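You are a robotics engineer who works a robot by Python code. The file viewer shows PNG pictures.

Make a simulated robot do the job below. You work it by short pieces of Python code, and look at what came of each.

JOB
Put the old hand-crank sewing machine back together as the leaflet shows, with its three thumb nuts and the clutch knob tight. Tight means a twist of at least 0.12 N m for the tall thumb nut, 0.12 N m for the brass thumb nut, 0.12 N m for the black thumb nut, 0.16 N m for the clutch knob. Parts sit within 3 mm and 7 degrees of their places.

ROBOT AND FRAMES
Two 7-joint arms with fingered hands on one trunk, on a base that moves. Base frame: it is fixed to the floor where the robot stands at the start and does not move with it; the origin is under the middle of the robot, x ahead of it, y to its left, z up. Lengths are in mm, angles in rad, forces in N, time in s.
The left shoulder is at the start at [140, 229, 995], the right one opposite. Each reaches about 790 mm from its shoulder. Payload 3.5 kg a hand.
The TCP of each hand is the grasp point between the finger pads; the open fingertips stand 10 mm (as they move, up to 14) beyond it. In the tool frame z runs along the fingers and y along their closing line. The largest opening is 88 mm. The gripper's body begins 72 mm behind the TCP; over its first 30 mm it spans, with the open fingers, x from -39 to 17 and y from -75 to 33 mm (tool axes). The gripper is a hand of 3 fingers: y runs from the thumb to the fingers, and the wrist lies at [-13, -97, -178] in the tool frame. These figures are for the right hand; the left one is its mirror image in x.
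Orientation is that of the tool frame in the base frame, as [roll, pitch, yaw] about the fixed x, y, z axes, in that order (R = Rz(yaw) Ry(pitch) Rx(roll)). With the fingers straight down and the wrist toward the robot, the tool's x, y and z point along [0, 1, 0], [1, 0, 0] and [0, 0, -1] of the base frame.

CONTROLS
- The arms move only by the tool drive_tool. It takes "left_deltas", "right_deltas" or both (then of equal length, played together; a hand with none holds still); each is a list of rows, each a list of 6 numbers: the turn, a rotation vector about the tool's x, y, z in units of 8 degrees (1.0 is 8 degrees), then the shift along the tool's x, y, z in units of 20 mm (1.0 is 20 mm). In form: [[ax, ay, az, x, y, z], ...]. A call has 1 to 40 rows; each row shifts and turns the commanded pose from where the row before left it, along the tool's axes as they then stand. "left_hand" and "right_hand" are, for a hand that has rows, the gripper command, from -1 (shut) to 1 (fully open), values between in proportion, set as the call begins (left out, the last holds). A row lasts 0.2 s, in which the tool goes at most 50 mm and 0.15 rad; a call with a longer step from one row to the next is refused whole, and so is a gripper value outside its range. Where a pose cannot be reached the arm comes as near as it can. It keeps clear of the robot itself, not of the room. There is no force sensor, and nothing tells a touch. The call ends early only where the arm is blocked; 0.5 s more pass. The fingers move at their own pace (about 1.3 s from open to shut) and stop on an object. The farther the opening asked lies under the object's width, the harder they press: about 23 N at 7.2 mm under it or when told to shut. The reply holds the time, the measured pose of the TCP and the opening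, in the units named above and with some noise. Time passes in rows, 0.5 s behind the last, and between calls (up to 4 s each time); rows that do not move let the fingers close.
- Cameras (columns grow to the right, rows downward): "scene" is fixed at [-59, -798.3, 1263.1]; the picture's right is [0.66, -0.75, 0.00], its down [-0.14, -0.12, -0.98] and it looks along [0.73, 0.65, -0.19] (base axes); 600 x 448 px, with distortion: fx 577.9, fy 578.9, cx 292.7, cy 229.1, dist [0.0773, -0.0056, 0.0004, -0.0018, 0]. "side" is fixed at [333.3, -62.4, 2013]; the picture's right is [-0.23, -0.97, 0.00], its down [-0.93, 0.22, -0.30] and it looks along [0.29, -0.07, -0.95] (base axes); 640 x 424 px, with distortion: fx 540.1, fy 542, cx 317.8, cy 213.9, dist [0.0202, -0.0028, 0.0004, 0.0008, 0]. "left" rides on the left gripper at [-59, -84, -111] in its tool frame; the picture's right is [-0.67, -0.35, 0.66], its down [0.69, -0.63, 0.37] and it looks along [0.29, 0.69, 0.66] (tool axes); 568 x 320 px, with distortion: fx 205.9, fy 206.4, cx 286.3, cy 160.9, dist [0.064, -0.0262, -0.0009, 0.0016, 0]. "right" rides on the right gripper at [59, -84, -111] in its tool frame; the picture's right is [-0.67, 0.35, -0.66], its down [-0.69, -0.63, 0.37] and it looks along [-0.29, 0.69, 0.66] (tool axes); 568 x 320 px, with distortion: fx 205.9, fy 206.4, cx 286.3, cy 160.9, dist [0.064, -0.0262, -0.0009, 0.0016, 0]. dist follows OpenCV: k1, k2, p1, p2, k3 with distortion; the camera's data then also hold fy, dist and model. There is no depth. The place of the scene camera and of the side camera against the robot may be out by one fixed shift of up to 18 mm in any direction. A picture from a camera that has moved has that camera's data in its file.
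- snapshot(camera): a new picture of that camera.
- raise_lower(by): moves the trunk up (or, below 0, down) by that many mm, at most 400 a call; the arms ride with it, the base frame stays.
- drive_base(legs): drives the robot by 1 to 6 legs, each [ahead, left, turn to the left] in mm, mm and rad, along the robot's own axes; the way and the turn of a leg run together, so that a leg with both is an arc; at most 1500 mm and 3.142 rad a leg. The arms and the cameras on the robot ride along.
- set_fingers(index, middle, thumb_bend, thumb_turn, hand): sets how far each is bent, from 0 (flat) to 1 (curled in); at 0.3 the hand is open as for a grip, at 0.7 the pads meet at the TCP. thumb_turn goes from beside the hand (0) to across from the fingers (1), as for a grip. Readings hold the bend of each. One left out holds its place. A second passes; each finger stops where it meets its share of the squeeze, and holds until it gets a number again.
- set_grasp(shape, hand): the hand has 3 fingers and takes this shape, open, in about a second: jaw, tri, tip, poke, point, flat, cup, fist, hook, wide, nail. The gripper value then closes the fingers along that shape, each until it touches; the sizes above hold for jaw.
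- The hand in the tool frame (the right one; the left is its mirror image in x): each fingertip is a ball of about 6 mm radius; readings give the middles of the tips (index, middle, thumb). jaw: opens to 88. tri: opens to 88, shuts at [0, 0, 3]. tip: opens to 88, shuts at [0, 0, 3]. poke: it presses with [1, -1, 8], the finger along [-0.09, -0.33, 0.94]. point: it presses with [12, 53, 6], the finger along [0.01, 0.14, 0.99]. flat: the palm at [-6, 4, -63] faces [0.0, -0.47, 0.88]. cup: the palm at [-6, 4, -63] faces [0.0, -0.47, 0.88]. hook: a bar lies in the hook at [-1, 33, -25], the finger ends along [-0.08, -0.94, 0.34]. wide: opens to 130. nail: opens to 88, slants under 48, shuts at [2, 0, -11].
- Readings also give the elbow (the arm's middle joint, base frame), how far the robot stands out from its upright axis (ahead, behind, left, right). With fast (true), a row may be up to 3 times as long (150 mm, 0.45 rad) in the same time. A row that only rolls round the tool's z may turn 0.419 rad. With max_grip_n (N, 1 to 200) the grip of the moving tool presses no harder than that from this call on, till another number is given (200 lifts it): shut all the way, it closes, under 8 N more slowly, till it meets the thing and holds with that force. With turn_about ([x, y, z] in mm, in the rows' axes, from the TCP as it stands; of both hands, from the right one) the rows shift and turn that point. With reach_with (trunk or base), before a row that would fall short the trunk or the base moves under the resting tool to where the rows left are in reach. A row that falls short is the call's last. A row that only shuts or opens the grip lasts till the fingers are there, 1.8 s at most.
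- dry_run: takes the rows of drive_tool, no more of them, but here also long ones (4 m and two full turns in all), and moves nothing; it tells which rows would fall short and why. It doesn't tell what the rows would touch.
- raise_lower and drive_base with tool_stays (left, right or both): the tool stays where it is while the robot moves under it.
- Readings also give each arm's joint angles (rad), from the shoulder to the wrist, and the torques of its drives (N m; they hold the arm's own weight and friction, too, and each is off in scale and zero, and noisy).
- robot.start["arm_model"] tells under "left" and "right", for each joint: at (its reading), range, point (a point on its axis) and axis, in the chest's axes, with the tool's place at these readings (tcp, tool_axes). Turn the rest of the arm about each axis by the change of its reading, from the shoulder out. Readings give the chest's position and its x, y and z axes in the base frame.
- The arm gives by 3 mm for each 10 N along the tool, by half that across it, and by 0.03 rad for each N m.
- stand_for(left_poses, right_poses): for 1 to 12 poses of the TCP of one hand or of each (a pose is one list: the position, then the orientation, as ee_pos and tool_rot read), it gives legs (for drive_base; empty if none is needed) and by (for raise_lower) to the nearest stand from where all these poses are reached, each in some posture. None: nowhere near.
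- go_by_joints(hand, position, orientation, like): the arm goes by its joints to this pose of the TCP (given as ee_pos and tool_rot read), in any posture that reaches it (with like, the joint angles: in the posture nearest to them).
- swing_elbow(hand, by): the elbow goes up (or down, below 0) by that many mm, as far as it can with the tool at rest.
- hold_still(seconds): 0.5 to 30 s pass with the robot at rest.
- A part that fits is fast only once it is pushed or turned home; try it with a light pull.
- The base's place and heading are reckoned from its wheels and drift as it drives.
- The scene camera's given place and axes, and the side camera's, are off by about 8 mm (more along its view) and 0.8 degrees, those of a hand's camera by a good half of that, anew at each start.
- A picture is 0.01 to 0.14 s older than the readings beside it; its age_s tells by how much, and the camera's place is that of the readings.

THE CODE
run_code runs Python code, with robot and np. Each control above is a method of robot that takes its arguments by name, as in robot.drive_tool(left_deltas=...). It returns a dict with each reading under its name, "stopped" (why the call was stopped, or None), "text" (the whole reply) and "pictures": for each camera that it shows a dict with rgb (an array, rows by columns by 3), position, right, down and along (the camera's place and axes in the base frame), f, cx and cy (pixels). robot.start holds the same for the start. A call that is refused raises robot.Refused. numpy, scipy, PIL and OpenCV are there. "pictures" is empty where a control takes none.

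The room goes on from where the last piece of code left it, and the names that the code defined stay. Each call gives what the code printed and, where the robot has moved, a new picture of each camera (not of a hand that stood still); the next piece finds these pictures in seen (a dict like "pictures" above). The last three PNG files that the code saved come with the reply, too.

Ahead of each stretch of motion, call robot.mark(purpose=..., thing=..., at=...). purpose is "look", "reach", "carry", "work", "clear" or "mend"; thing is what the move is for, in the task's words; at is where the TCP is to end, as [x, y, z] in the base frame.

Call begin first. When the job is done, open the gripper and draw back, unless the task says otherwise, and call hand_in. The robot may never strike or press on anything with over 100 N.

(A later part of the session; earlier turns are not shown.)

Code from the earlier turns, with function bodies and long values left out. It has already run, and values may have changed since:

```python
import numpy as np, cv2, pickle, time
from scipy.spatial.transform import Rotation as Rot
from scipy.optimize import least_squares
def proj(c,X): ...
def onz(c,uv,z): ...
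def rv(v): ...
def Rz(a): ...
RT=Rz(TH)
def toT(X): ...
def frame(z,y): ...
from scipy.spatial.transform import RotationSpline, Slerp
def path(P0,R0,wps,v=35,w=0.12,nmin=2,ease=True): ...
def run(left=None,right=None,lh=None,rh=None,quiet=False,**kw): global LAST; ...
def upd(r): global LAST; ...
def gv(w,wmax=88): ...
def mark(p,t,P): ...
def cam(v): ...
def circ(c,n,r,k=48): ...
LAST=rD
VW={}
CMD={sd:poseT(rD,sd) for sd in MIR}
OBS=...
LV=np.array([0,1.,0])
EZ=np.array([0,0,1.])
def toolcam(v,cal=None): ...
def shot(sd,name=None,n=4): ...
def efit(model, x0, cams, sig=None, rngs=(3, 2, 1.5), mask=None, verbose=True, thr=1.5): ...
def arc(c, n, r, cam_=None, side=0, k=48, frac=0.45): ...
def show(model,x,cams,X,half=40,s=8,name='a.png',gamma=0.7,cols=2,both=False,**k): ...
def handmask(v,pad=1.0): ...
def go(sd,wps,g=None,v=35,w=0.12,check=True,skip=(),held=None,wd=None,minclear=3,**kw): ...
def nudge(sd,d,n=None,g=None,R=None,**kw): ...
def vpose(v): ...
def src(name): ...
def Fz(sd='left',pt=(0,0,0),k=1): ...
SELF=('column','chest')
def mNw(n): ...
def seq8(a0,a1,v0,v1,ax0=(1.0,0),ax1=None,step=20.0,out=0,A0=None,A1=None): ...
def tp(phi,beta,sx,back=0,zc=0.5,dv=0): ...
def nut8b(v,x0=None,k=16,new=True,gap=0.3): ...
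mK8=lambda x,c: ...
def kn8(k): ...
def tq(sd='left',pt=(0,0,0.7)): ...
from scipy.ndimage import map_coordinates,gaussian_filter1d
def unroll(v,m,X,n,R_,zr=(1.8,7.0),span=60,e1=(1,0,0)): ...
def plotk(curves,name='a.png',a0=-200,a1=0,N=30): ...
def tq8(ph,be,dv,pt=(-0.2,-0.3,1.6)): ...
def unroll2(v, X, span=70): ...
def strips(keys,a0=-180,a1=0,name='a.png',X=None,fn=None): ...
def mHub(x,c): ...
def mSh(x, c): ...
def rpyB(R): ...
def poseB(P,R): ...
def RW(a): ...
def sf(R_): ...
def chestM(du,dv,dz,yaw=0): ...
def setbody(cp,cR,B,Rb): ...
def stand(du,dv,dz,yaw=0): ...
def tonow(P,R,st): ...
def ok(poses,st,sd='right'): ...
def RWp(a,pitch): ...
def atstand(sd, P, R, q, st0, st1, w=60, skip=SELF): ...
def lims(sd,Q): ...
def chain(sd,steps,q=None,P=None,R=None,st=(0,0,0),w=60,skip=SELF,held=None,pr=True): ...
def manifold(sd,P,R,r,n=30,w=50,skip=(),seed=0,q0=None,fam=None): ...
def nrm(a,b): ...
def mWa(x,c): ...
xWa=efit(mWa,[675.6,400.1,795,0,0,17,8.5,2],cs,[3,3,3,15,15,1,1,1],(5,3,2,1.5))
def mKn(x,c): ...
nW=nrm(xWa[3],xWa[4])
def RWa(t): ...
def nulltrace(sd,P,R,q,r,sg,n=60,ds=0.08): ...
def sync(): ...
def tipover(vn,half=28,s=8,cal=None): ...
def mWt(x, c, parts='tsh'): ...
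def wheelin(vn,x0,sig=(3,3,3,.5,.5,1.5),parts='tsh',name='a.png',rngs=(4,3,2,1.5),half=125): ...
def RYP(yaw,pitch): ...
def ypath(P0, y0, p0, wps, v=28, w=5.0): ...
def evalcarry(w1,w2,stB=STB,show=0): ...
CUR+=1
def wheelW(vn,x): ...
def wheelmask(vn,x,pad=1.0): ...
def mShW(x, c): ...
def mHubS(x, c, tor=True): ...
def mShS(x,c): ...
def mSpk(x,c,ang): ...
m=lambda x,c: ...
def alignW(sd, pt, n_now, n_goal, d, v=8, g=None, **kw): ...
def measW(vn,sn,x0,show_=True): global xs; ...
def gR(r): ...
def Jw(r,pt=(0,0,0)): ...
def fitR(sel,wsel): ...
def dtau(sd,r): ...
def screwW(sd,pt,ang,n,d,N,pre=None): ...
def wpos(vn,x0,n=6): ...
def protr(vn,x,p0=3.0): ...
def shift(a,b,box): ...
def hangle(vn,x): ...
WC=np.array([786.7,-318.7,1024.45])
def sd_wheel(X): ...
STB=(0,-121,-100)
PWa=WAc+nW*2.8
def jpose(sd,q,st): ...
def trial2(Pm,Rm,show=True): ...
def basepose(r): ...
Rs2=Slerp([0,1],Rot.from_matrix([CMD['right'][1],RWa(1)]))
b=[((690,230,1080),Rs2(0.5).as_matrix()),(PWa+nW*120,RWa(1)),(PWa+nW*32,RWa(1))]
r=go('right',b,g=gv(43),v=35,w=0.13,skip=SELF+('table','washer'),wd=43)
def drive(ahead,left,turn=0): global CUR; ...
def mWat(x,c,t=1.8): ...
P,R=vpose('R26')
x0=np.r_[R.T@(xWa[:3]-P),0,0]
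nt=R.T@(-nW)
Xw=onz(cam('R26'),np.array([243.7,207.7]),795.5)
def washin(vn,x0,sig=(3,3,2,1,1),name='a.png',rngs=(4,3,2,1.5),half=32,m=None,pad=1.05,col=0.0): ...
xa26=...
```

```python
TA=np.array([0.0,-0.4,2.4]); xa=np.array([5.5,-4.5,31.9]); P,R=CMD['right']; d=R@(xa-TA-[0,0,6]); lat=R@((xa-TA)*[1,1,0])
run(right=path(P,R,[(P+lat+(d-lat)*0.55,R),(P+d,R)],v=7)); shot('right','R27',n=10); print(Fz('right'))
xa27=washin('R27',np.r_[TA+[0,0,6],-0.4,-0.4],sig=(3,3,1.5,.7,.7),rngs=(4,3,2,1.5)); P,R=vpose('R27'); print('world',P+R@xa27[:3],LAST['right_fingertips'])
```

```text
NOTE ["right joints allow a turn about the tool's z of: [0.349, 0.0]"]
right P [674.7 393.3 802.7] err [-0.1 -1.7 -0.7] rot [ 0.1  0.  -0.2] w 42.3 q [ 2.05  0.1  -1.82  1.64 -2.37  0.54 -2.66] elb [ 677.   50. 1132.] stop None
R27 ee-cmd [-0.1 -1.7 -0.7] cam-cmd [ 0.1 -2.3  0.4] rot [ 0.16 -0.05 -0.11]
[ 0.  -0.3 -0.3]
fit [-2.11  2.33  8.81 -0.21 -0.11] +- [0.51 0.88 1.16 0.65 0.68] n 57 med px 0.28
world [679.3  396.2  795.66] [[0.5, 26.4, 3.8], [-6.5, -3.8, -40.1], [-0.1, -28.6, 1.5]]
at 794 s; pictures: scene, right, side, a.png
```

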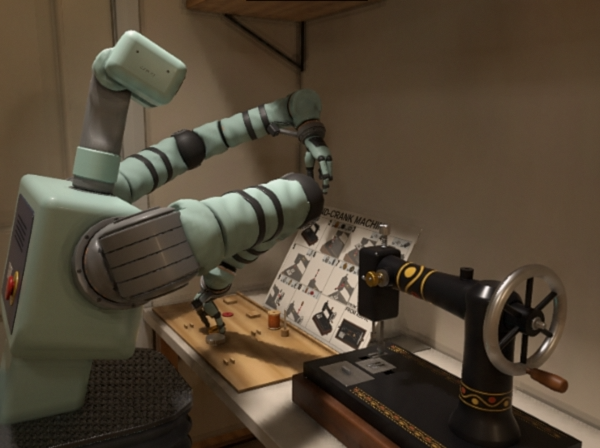

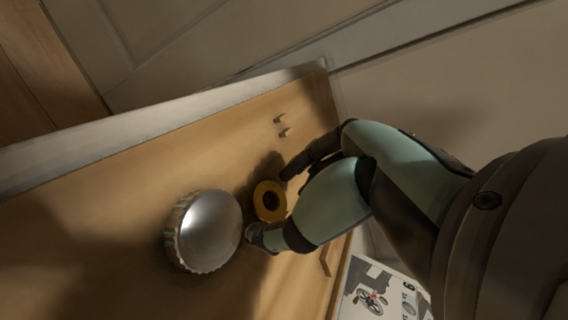

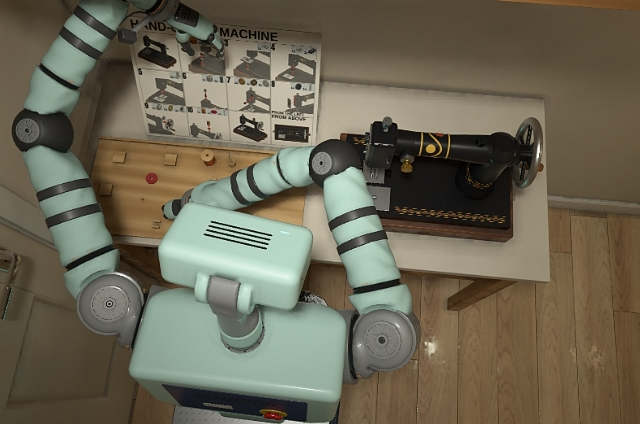

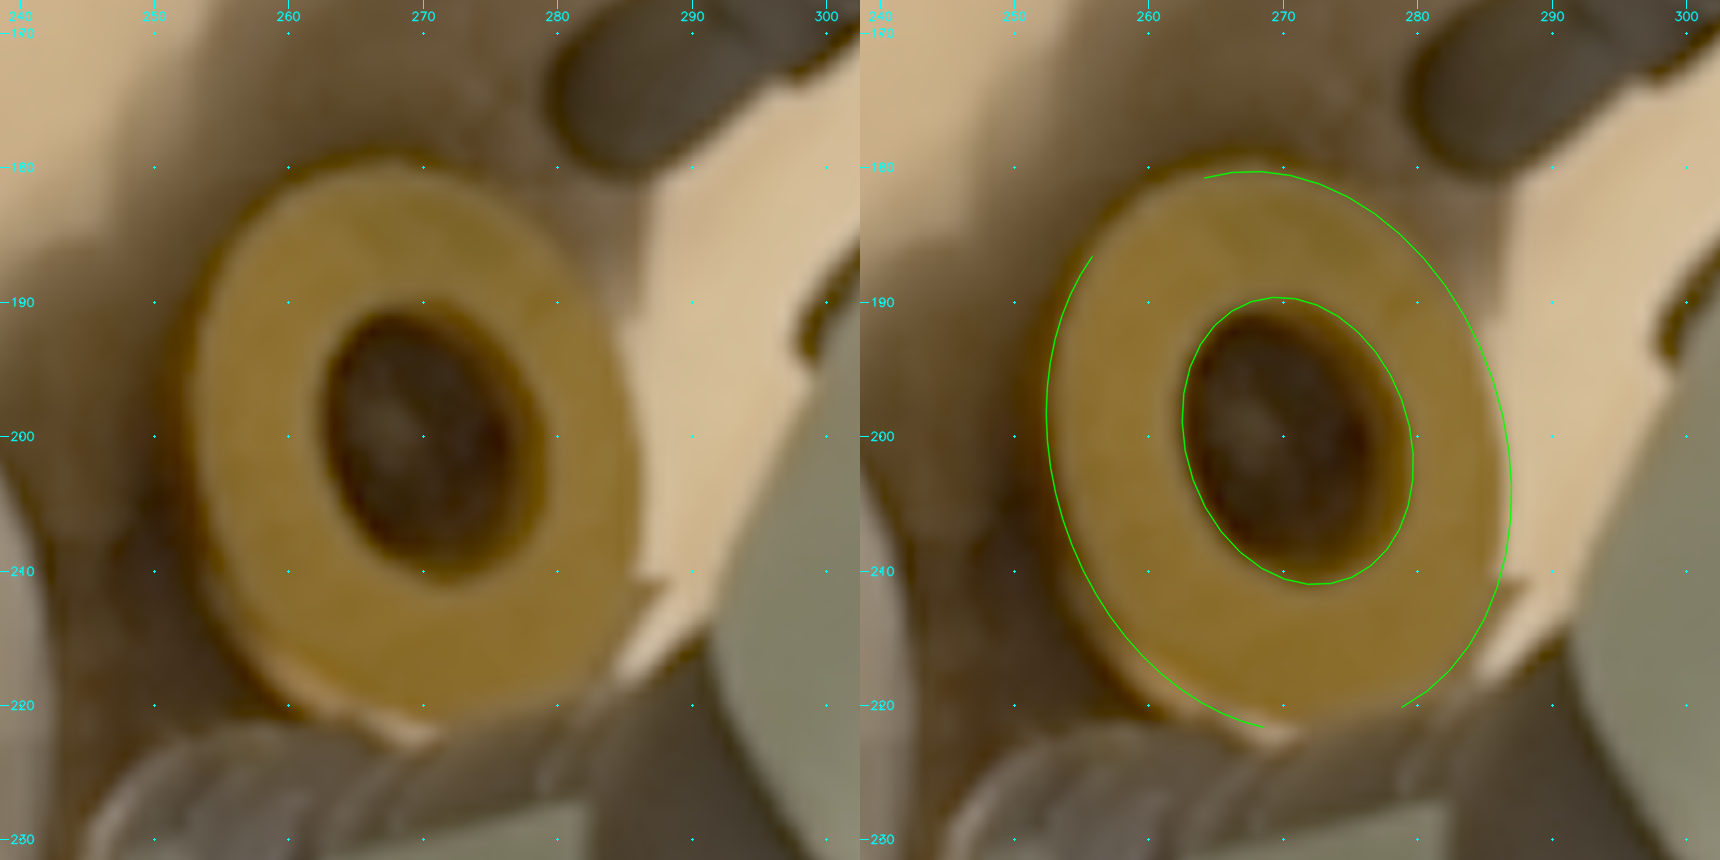

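```python
def mWat2(x,c):
    n=rv(np.radians([x[3],x[4],0]))@EZ; T=np.array(x[:3])
    return [circ(T,n,15.9,48),circ(T,n,8.26,32),arc(T+n*2.0,n,8.26,c,-1,frac=0.25)]
for k,x0_ in (('R26',[5.3,-4.3,32.2,-.4,-.4]),('R27',[-1.8,1.9,9.4,-.2,-.1])):
    x=washin(k,x0_,sig=(3,3,2,.7,.7),rngs=(1.5,1.2,1.0),m=mWat2); P,R=vpose(k); print('world',P+R@x[:3],'on z', R.T@(onz(cam(k),proj(cam(k),P+R@x[:3]),795.5)-P))
xa27=x
```

```text
fit [ 5.49 -4.86 31.35 -0.67 -0.49] +- [0.36 0.62 1.1  0.65 0.66] n 96 med px 0.16
world [677.58 394.71 796.04] on z [ 5.27 -4.5  32.  ]
fit [-1.48  1.87  8.51 -0.3  -0.01] +- [0.47 0.9  1.21 0.64 0.65] n 70 med px 0.16
world [678.7  395.63 795.74] on z [-1.62  2.09  8.81]
at 794 s; pictures: a.png
```

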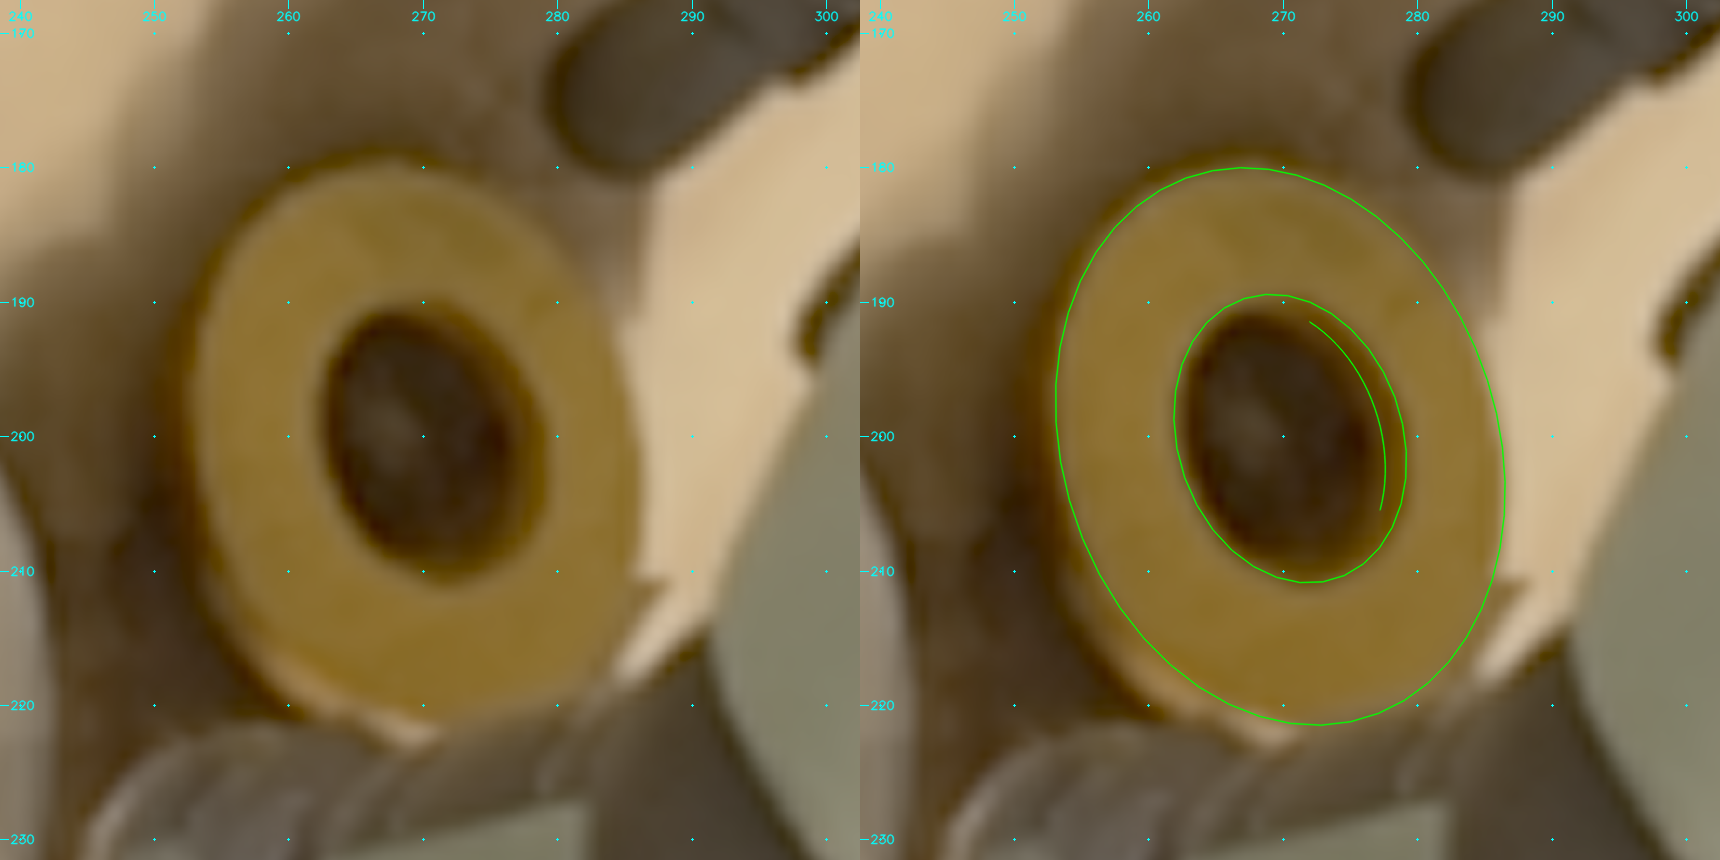

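```python
TA=np.array([0.0,-0.4,2.2]); P,R=CMD['right']; d=R@(np.array([-1.55,2.0,8.7])-TA)
nudge('right',d,n=2); print(Fz('right')); shot('right','R28',n=10)
xa28=washin('R28',np.r_[TA,-.3,0],sig=(3,3,1.2,.7,.7),rngs=(3,2,1.2,1.0),m=mWat2); P,R=vpose('R28'); print('world',P+R@xa28[:3],'on z', R.T@(onz(cam('R28'),proj(cam('R28'),P+R@xa28[:3]),795.6)-P),LAST['right_fingertips'])
```

```text
NOTE ["right joints allow a turn about the tool's z of: [0.349, 0.0]"]
right P [679.  396.7 797.9] err [ 1.1 -1.3  0.1] rot [ 0.1  0.  -0. ] w 42.3 q [ 2.04  0.09 -1.83  1.61 -2.34  0.52 -2.68] elb [ 675.   54. 1127.] stop None
[-0.8 -1.   2.6]
R28 ee-cmd [ 1.1 -1.3  0.1] cam-cmd [ 1.6 -2.9  1.5] rot [ 0.16 -0.05 -0.07]
fit [ 1.8  -1.27  2.33 -0.43 -0.06] +- [0.36 0.63 0.83 0.6  0.64] n 67 med px 0.13
world [678.67 394.46 795.81] on z [ 1.68 -1.08  2.6 ] [[0.5, 26.4, 3.8], [-6.5, -3.8, -40.1], [-0.1, -28.6, 1.5]]
at 794 s; pictures: scene, right, side, a.png
```

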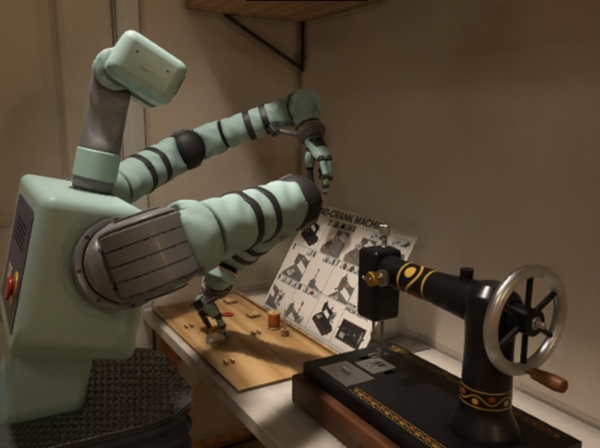

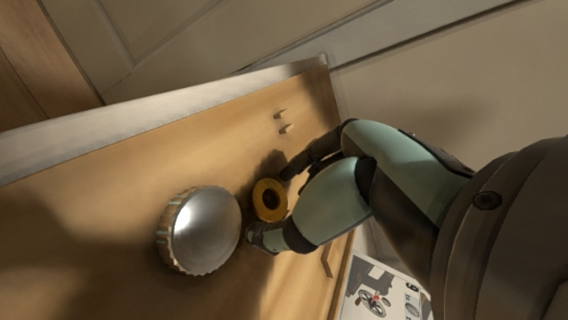

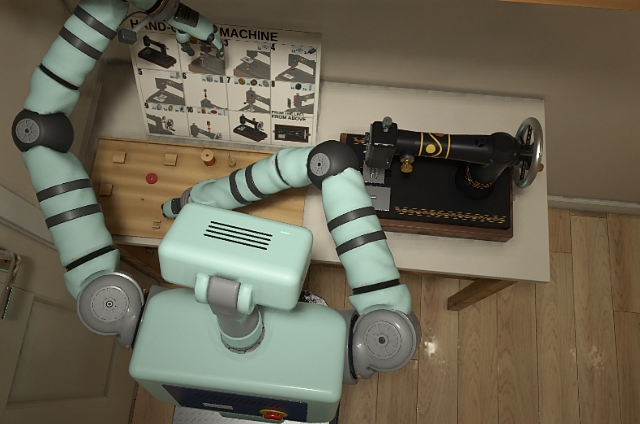

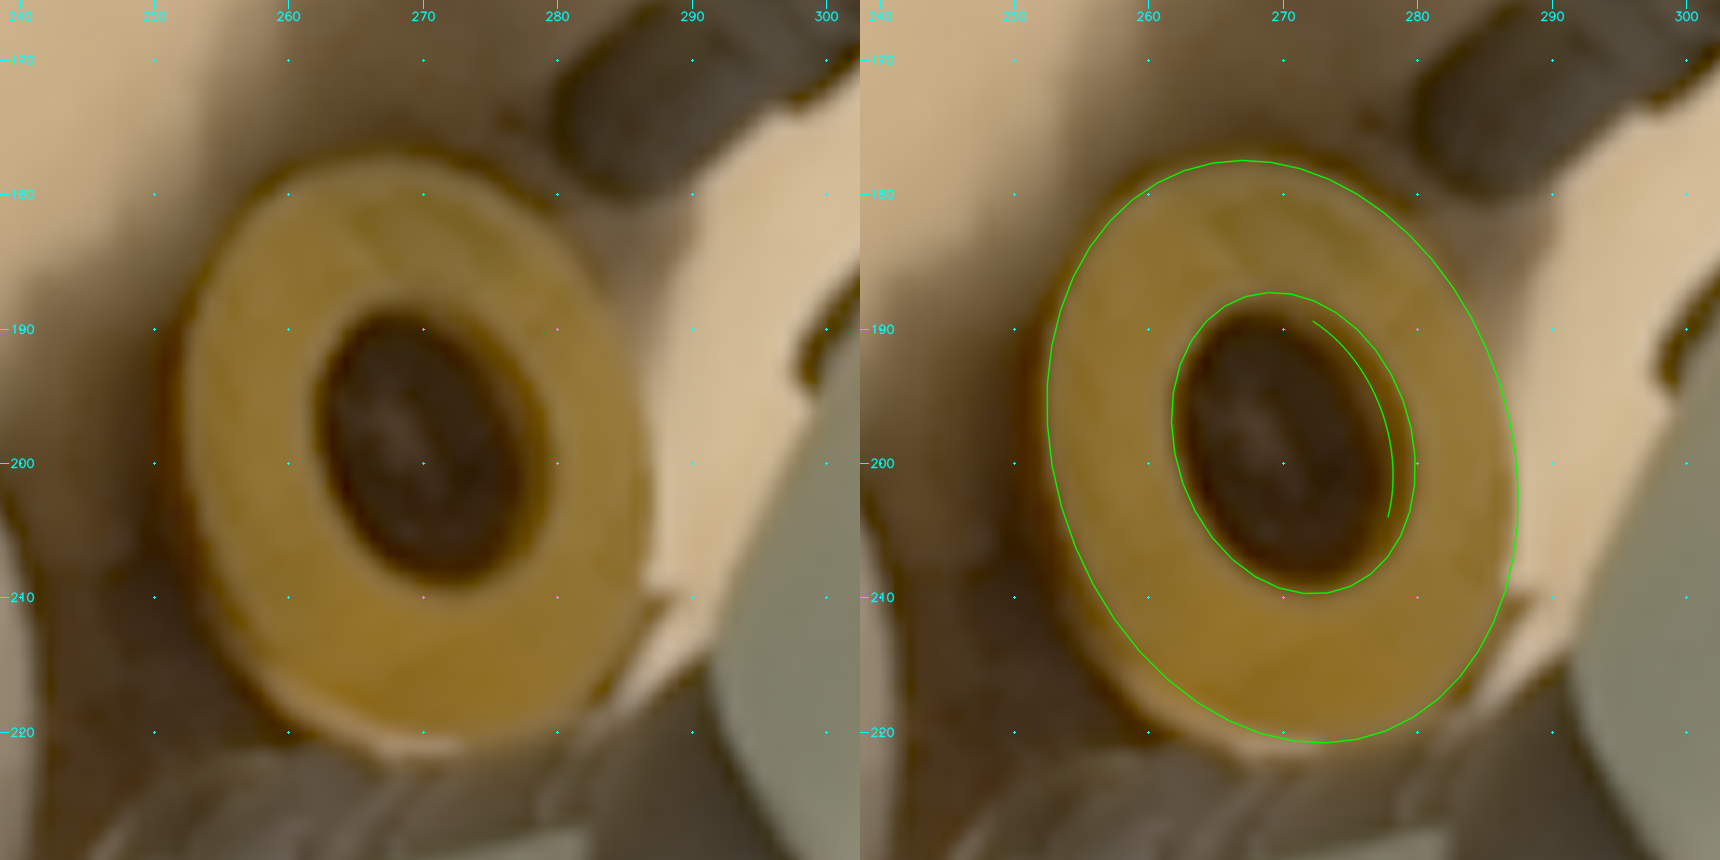

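```python
run(right=[CMD['right']]*4,rh=-1,max_grip_n=8); print(Fz('right')); shot('right','R29',n=10)
xa29=washin('R29',xa28,sig=(3,3,1.5,4,4),rngs=(3,2,1.2,1.0),m=mWat2); print(LAST['right_fingertips'],LAST['right_bend'])
```

```text
NOTE ["right joints allow a turn about the tool's z of: [0.349, 0.0]"]
right P [677.2 397.7 798.2] err [-0.7 -0.4  0.4] rot [ 0.1  0.  -0.2] w 27.7 q [ 2.04  0.09 -1.83  1.61 -2.34  0.52 -2.68] elb [ 674.   55. 1128.] stop None
[ 0.2 -0.5  1.3]
R29 ee-cmd [-0.7 -0.4  0.4] cam-cmd [ 1.9 -2.   0.4] rot [ 0.09 -0.06 -0.13]
fit [ 2.03 -1.03  1.75  0.97  0.51] +- [0.51 1.01 1.3  1.67 1.71] n 67 med px 0.25
[[0.0, 17.6, 3.7], [-7.1, -3.4, -45.6], [-0.3, -19.8, 2.0]] [0.59, 0.98, 0.57, 1.0]
at 796 s; pictures: scene, right, side, a.png
```

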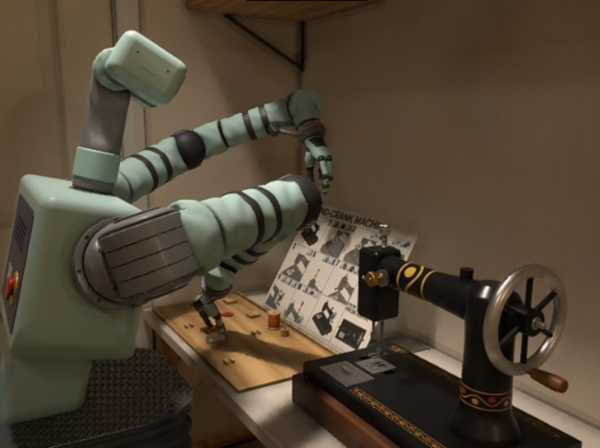

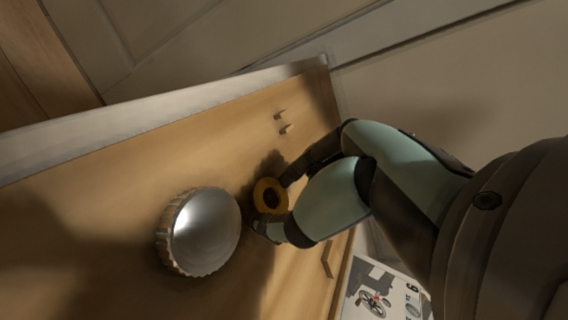

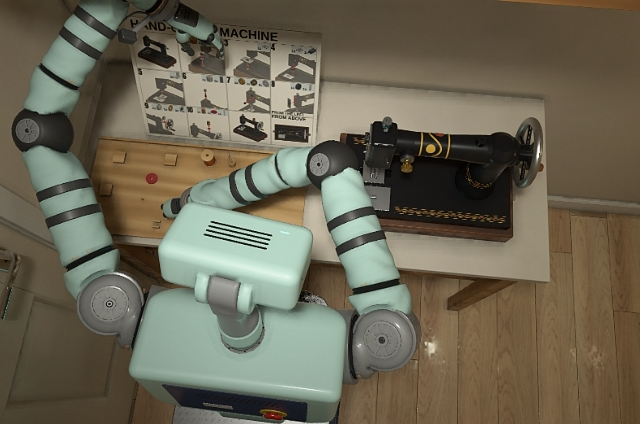

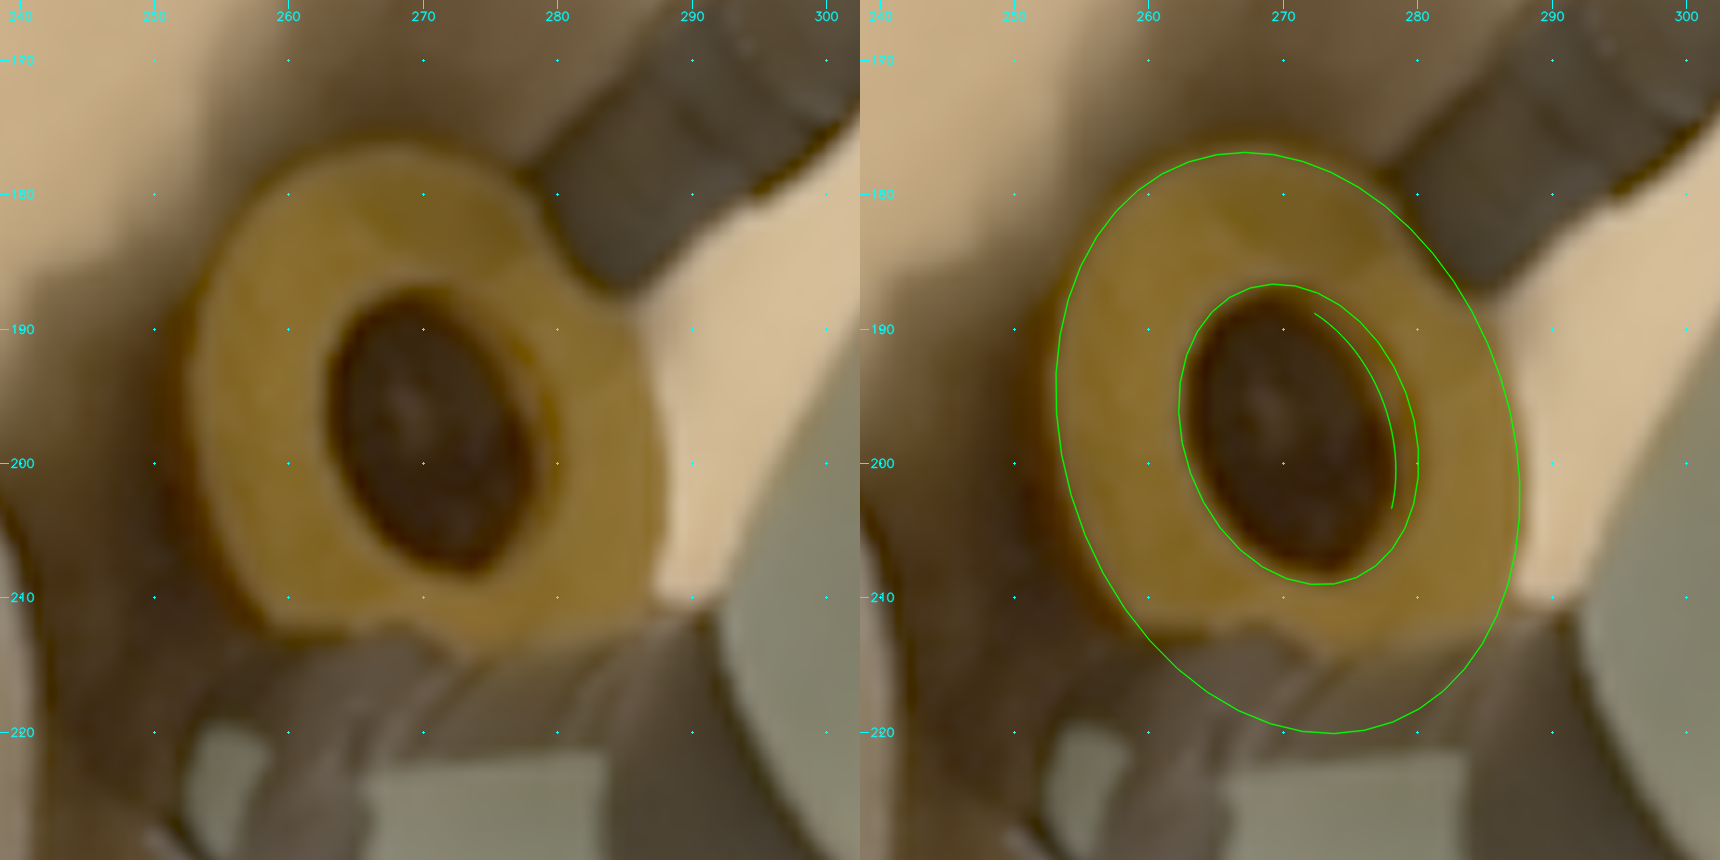

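```python
mark('carry','brass washer',[786.7,-336,1024.5]); OBS.pop('washer',None)
nudge('right',nW*10+EZ*10,n=4); shot('right','R30',n=10)
xa30=washin('R30',xa29,sig=(3,3,1.5,8,8),rngs=(4,3,2,1.2,1.0),m=mWat2); print(LAST['right_fingertips'],LAST['right_bend'])
```

```text
NOTE ["right joints allow a turn about the tool's z of: [0.524, 0.0]"]
right P [674.8 397.7 817.6] err [0.2 0.3 0.4] rot [ 0.1  0.  -0. ] w 27.6 q [ 2.1   0.11 -1.81  1.64 -2.3   0.52 -2.68] elb [ 675.   54. 1149.] stop None
R30 ee-cmd [0.2 0.3 0.4] cam-cmd [0.  0.2 0.9] rot [ 0.06 -0.18 -0.05]
fit [ 1.81 -0.65  1.87  0.06 -0.57] +- [0.51 0.97 1.27 1.44 1.58] n 60 med px 0.09
[[0.0, 17.6, 3.7], [-7.1, -3.4, -45.6], [-0.3, -19.8, 2.0]] [0.58, 0.98, 0.57, 1.0]
at 797 s; pictures: scene, right, side, a.png
```

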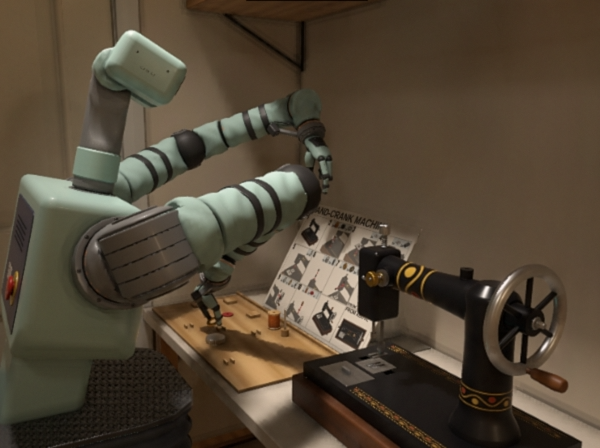

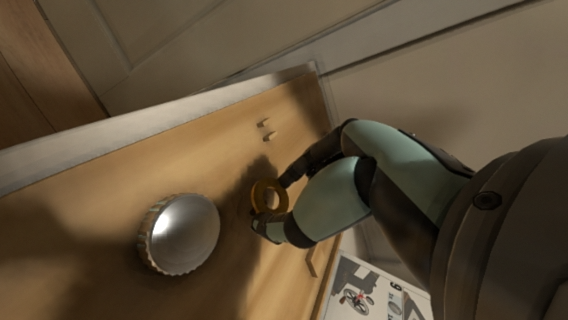

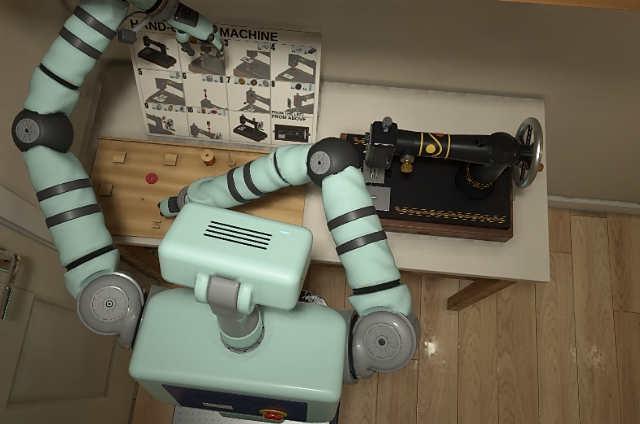

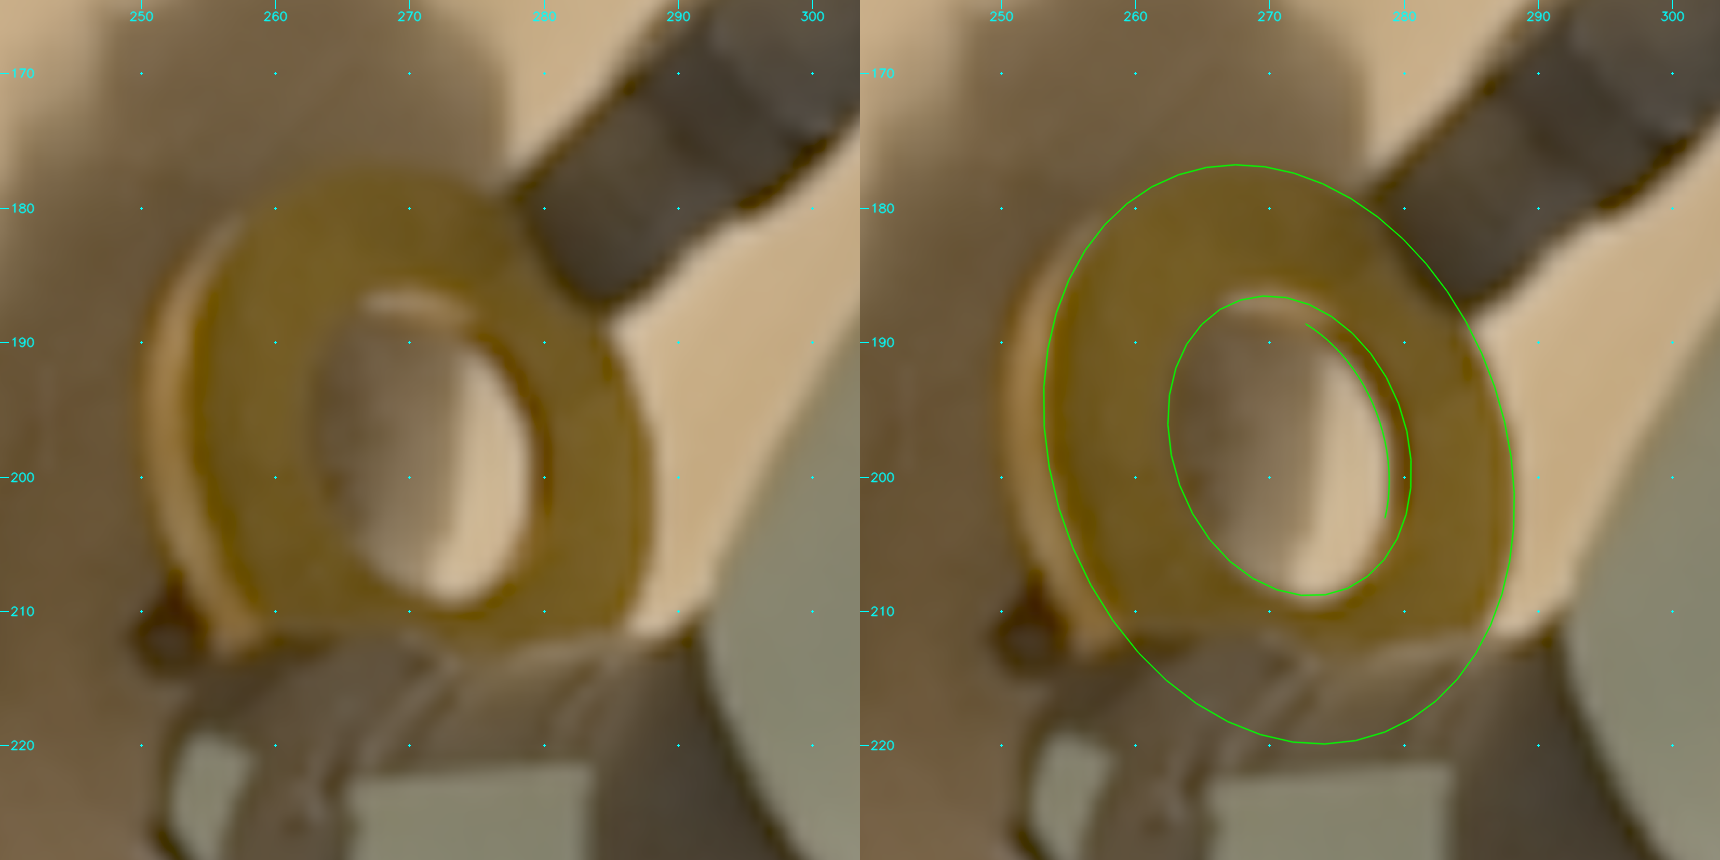

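```python
HWa=np.array([[1.8,-0.6,3.2,16.]])
P0,R0=CMD['right']; Rm=frame([0.1,0.25,-1],[0.85,0.5,0]); Pm=np.array([708,55,1160.])
Rs2=Slerp([0,1],Rot.from_matrix([R0,Rm])); a1=[(P0+nW*95,R0),((690,230,1080),Rs2(0.5).as_matrix()),(Pm,Rm)]
def toshaft(Rm,Re,vend=-368):
    Rs=Slerp([0,1],Rot.from_matrix([Rm,Re])); return [((715,-370,1135),Rs(0.45).as_matrix()),((768,-412,1060),Rs(0.85).as_matrix()),((786.7,vend,1024.5),Re)]
STA=(3,138,-100)
for a_ in (-30,-90,30):
    print(a_); chain('right',[a1,STB,toshaft(Rm,RW(a_))],st=STA,w=30,held=HWa,skip=SELF+('table','knob','chock4'))
keep=dict(CMD); sync(); CMD.update(keep)
```

```text
-30
right 19 rows ikerr 0.3 q [ 2.51  1.57 -1.54  2.28 -1.61  1.11 -2.55] elbow [ 495. -301. 1261.] | fingers/chock2 48@0, tips/chock2 49@0, held/chock2 55@0, tips/chock1 76@0
     lims [0.45 0.52 0.77 0.23 0.59 1.75 0.31] maxstep 0.11 chest 153
  stand (0, -121, -100) [ 705. -204. 1160.] [ 2.51  1.57 -1.54  2.28 -1.61  1.11 -2.55] elb [ 492. -560. 1261.] [(95, ('tips', 'wheel')), (100, ('fingers', 'wheel'))]
right 22 rows ikerr 0.2 q [ 2.04  1.8  -2.02  1.85 -0.48  0.98 -2.39] elbow [ 458. -605. 1184.] | held/shaft 5@21, held/wheel 18@21, tips/shaft 21@21, fingers/whandle 25@21
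     lims [0.47 0.57 0.54 0.24 1.3  1.52 0.22] maxstep 0.08 chest 283
-90
right 19 rows ikerr 0.3 q [ 2.51  1.57 -1.54  2.28 -1.61  1.11 -2.55] elbow [ 495. -301. 1261.] | fingers/chock2 48@0, tips/chock2 49@0, held/chock2 55@0, tips/chock1 76@0
     lims [0.45 0.52 0.77 0.23 0.59 1.75 0.31] maxstep 0.11 chest 153
  stand (0, -121, -100) [ 705. -204. 1160.] [ 2.51  1.57 -1.54  2.28 -1.61  1.11 -2.55] elb [ 492. -560. 1261.] [(95, ('tips', 'wheel')), (100, ('fingers', 'wheel'))]
right 16 rows ikerr 68.2 q [ 2.67  2.27 -2.54  2.18 -0.5   0.47 -2.97] elbow [ 356. -618. 1104.] | held/shaft 5@15, held/wheel 18@15, tips/shaft 21@15, fingers/shaft 27@15
     lims [0.03 0.09 0.03 0.23 1.31 1.78 0.03] maxstep 0.60 chest 273
30
right 19 rows ikerr 0.3 q [ 2.51  1.57 -1.54  2.28 -1.61  1.11 -2.55] elbow [ 495. -301. 1261.] | fingers/chock2 48@0, tips/chock2 49@0, held/chock2 55@0, tips/chock1 76@0
     lims [0.45 0.52 0.77 0.23 0.59 1.75 0.31] maxstep 0.11 chest 153
  stand (0, -121, -100) [ 705. -204. 1160.] [ 2.51  1.57 -1.54  2.28 -1.61  1.11 -2.55] elb [ 492. -560. 1261.] [(95, ('tips', 'wheel')), (100, ('fingers', 'wheel'))]
right 29 rows ikerr 0.2 q [ 1.98  1.48 -1.99  1.42 -0.79  1.91 -1.91] elbow [ 547. -568. 1188.] | held/shaft 5@28, held/wheel 18@28, tips/shaft 21@28, fingers/whandle 23@28
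     lims [0.46 0.81 0.58 0.25 1.28 0.76 0.33] maxstep 0.11 chest 259
base [305.1 172.5   0. ] head -1.63 chest [ 347.1  173.7 1081.7] pitch 13.1
left [ 897.2  316.4 1110.7] [ 1.96  1.02 -1.21  1.1  -1.46  1.86  1.64] [ 669.  535. 1195.] 40.3
right [674.8 397.7 817.6] [ 2.1   0.11 -1.81  1.64 -2.3   0.52 -2.68] [ 675.   54. 1149.] 27.6
at 797 s; pictures: none, as the robot has not moved
```

```python
r=go('right',a1,v=30,w=0.11,held=HWa,skip=SELF+('table','knob','chock4'),wd=30)
if r and not r['stopped']:
    shot('right','R31',n=4); x=washin('R31',xa30,sig=(3,3,1.5,8,8),rngs=(4,3,2,1.2,1.0),m=mWat2)
    if LAST['right_width']>25 and np.abs(x[:3]-xa30[:3]).max()<2.5:
        drive(0,-262); shot('right','R32',n=6); shot('left','L130'); xa32=washin('R32',xa30,sig=(3,3,1.5,8,8),rngs=(4,3,2,1.2,1.0),m=mWat2)
```

```text
right 19 rows ikerr 0.0 q [ 2.52  1.57 -1.55  2.27 -1.59  1.11 -2.57] elbow [ 491. -299. 1260.] | fingers/chock2 48@0, tips/chock2 49@0, held/chock2 55@0, tips/chock1 76@0
NOTE ["right joints allow a turn about the tool's z of: [5.76, -0.175]"]
right P [ 708.3   53.3 1160.9] err [ 0.3 -1.7  0.9] rot [ 0.  -0.3  0.1] w 27.0 q [ 2.5   1.58 -1.5   2.28 -1.59  1.13 -2.57] elb [ 492. -302. 1256.] stop None
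R31 ee-cmd [ 0.3 -1.7  0.9] cam-cmd [-0.7 -4.2  0.2] rot [ 0.11 -0.26  0.21]
fit [ 2.11 -1.69  1.83 -2.43 -4.93] +- [0.48 0.97 1.28 1.83 2.02] n 64 med px 0.14
base [296.6 -79.3   0. ] head -2.14 chest [ 338.8  -82.5 1080.7] pitch 13.1
left [ 890.6   56.  1111.1] [ 1.96  1.02 -1.21  1.1  -1.46  1.86  1.64] [ 662.  278. 1190.] 40.3
right [ 698.5 -204.4 1160.7] [ 2.5   1.58 -1.5   2.28 -1.59  1.13 -2.57] [ 477. -556. 1256.] 27.0
R32 ee-cmd [0. 0. 0.] cam-cmd [-0.1 -0.9 -0.4] rot [ 0.04  0.05 -0.04]
L130 ee-cmd [0. 0. 0.] cam-cmd [-1.8  0.7 -1.1] rot [0.08 0.   0.12]
fit [ 1.99 -0.68  2.05  1.36 -3.13] +- [0.5  0.95 1.26 1.41 1.75] n 58 med px 0.08
at 805 s; pictures: scene, right, left, side, a.png
```

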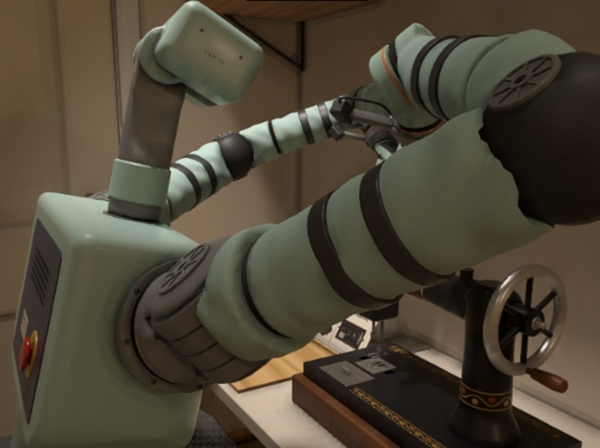

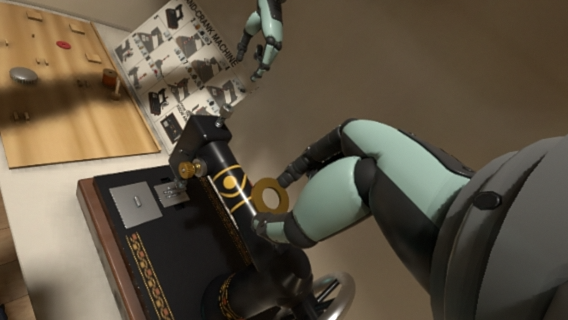

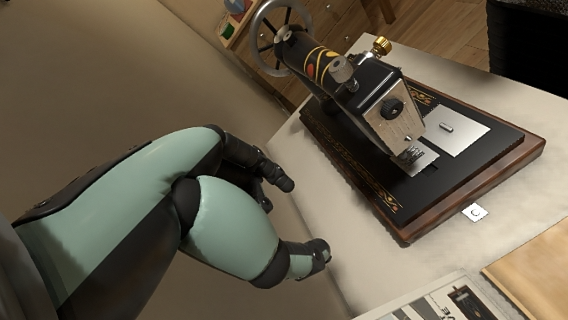

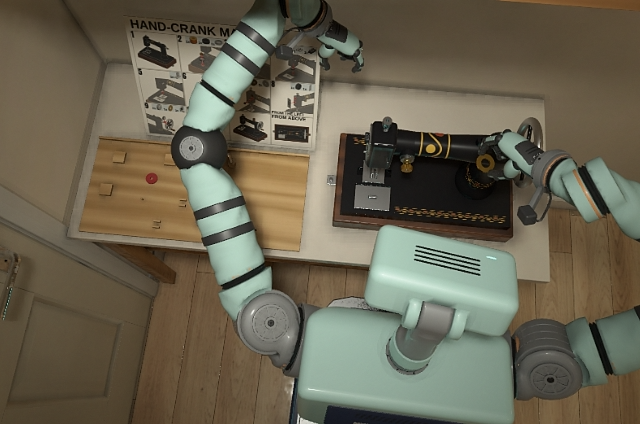

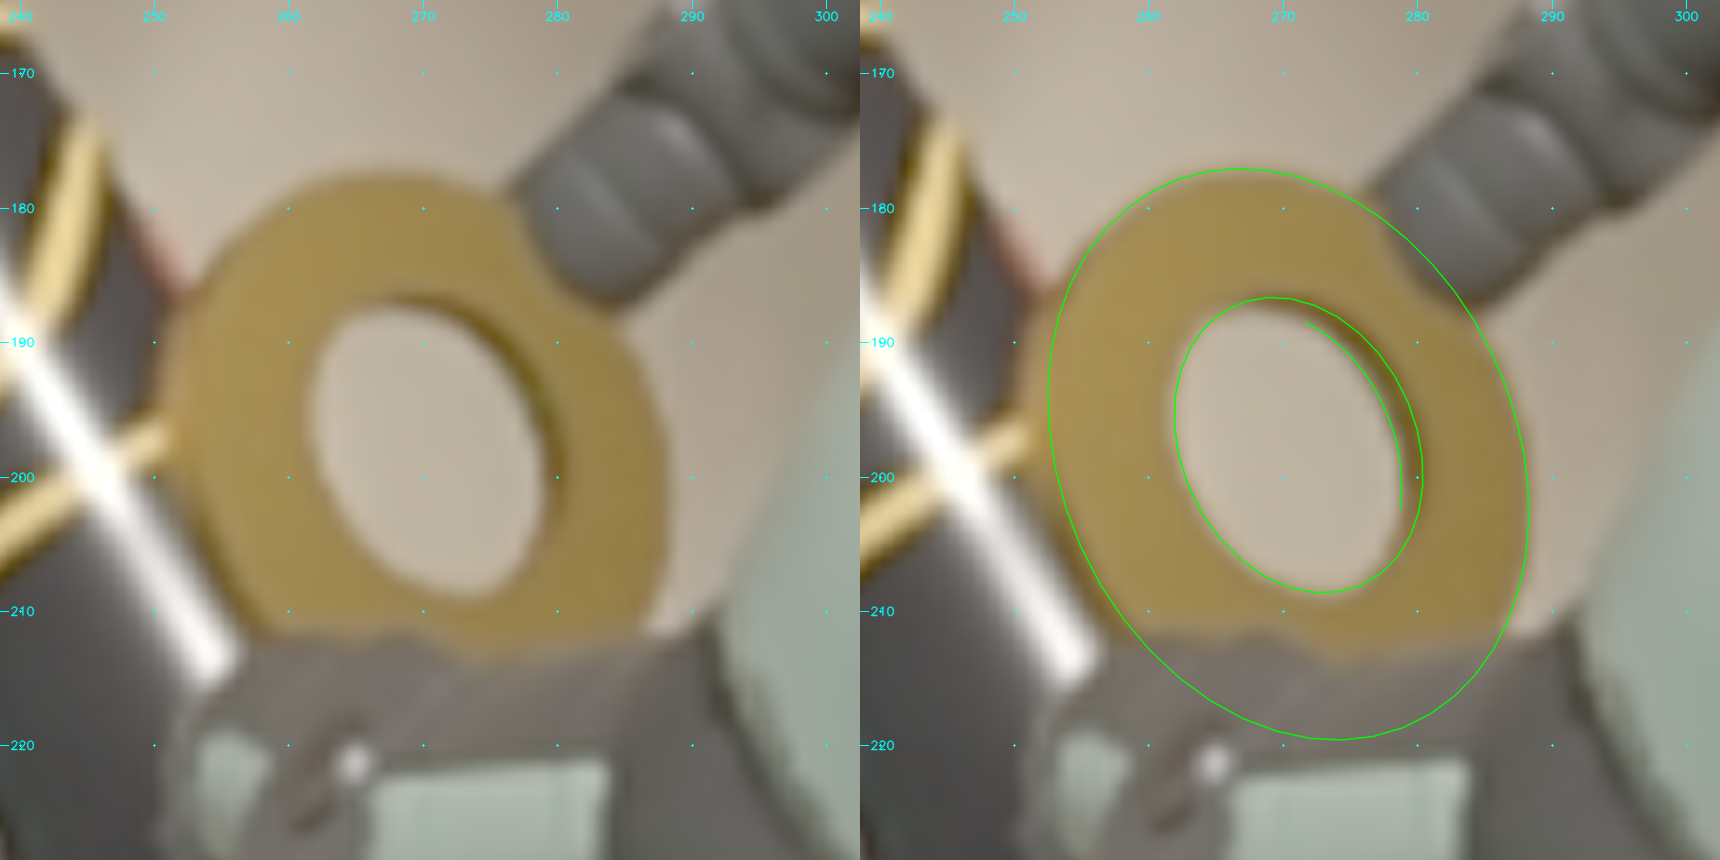

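```python
def pshift(a,b,uv,uv2,h=9):
    A=cv2.GaussianBlur(VW[a]['f32'].mean(2),(0,0),0.7); B=cv2.GaussianBlur(VW[b]['f32'].mean(2),(0,0),0.7)
    gy,gx=np.mgrid[-h:h+1,-h:h+1]; Ta=map_coordinates(A,[gy+uv[1],gx+uv[0]],order=1); Ta=(Ta-Ta.mean())/Ta.std()
    def smp(p):
        T=map_coordinates(B,[gy+p[1],gx+p[0]],order=1); return ((T-T.mean())/T.std()-Ta).ravel()
    best=min(((smp(uv2+np.array([i,j]))**2).mean(),i,j) for i in range(-12,13,2) for j in range(-12,13,2))
    s=least_squares(smp,uv2+np.array(best[1:],float),diff_step=1e-3); return s.x,(s.fun**2).mean()
REFP=np.array([[795,-35.6,1094.6],[786.8,-1,1034],[731,-85,1024],[786.7,-140,1049],[728,-38,857],[786,-32,855],[786,46,780]],float)
def regL(b,a='L129',offa=np.array([-0.5,-2.0,0])):
    ca,cb=cam(a),cam(b); ob=[]
    for X in REFP:
        X=X+offa; uv,e=pshift(a,b,proj(ca,X),proj(cb,X))
        if e<0.35: ob.append((X,uv))
    o=np.array([786.7,-330,0])
    f=lambda x:np.r_[np.concatenate([proj(cb,Rz(x[2])@(X-o)+o+[x[0],x[1],x[3]])-uv for X,uv in ob])/0.25,x[2]/0.4,x[3]/0.8]
    s=least_squares(f,np.zeros(4),loss='soft_l1'); print(len(ob),'shift at shaft',s.x.round(2),'rms px %.2f'%(np.sqrt((s.fun[:-2]**2).mean())*.25)); return s.x
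dx=regL('L130')
```

```text
7 shift at shaft [-0.97 -2.64 -0.03 -0.95] rms px 0.23
at 805 s; pictures: none, as the robot has not moved
```

```python
Re=RW(-30)@rv(np.radians([-0.5,2.5,0])); Pe=np.array([784.0,-364.5,1024.5])-Re@np.array([2.0,-0.7,2.0])
w=toshaft(CMD['right'][1],Re); w[-1]=(Pe,Re)
r=go('right',w,v=26,w=0.11,held=HWa,skip=SELF+('shaft',),wd=30)
shot('right','R33',n=12); shot('side','S21',n=12); print(Fz('right'))
xa33=washin('R33',xa32,sig=(3,3,0.5,6,6),rngs=(3,2,1.2,1.0),m=mWat2,name='b.png')
P,R=vpose('R33'); nt=R.T@LV; e0=R.T@(-EZ); x0=np.r_[R.T@(WC+[-2.7,-4.4,0]-P),-np.degrees(nt[1]),np.degrees(nt[0]),np.degrees(np.arctan2(e0[1],e0[0]))]; print(x0)
xW33=wheelin('R33',x0,sig=(3,3,4,1,1,3),rngs=(5,3,2,1.5),parts='ts',half=105)
```

```text
right 20 rows ikerr 0.0 q [ 1.99  1.8  -1.97  1.86 -0.47  0.94 -2.35] elbow [ 446. -602. 1178.] | held/wheel 16@19, fingers/whandle 22@19, tips/wheel 26@19, tips/whandle 27@19
NOTE ["right joints allow a turn about the tool's z of: [1.92, -0.349]"]
right P [ 784.9 -366.8 1023.5] err [ 2.3 -0.3  0.6] rot [-0.2  0.  -0. ] w 26.3 q [ 1.95  1.81 -1.93  1.87 -0.48  0.94 -2.35] elb [ 444. -604. 1178.] stop None
R33 ee-cmd [ 2.3 -0.3  0.6] cam-cmd [ 1.4 -1.   0.3] rot [-0.11  0.02 -0.12]
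[ 0.7  0.7 -0.5]
fit [ 2.02 -1.45  2.06  3.04 -1.82] +- [0.25 0.43 0.49 1.61 1.9 ] n 63 med px 0.15
[ -1.73  -1.67  43.94   0.65  -2.55 119.96]
fit [ -0.92  -1.57  45.75   0.2   -2.03 119.76] +- [0.14 0.12 0.28 0.34 0.41 0.25] n 217 med px 0.33
at 809 s; pictures: scene, right, side, b.png, a.png
```

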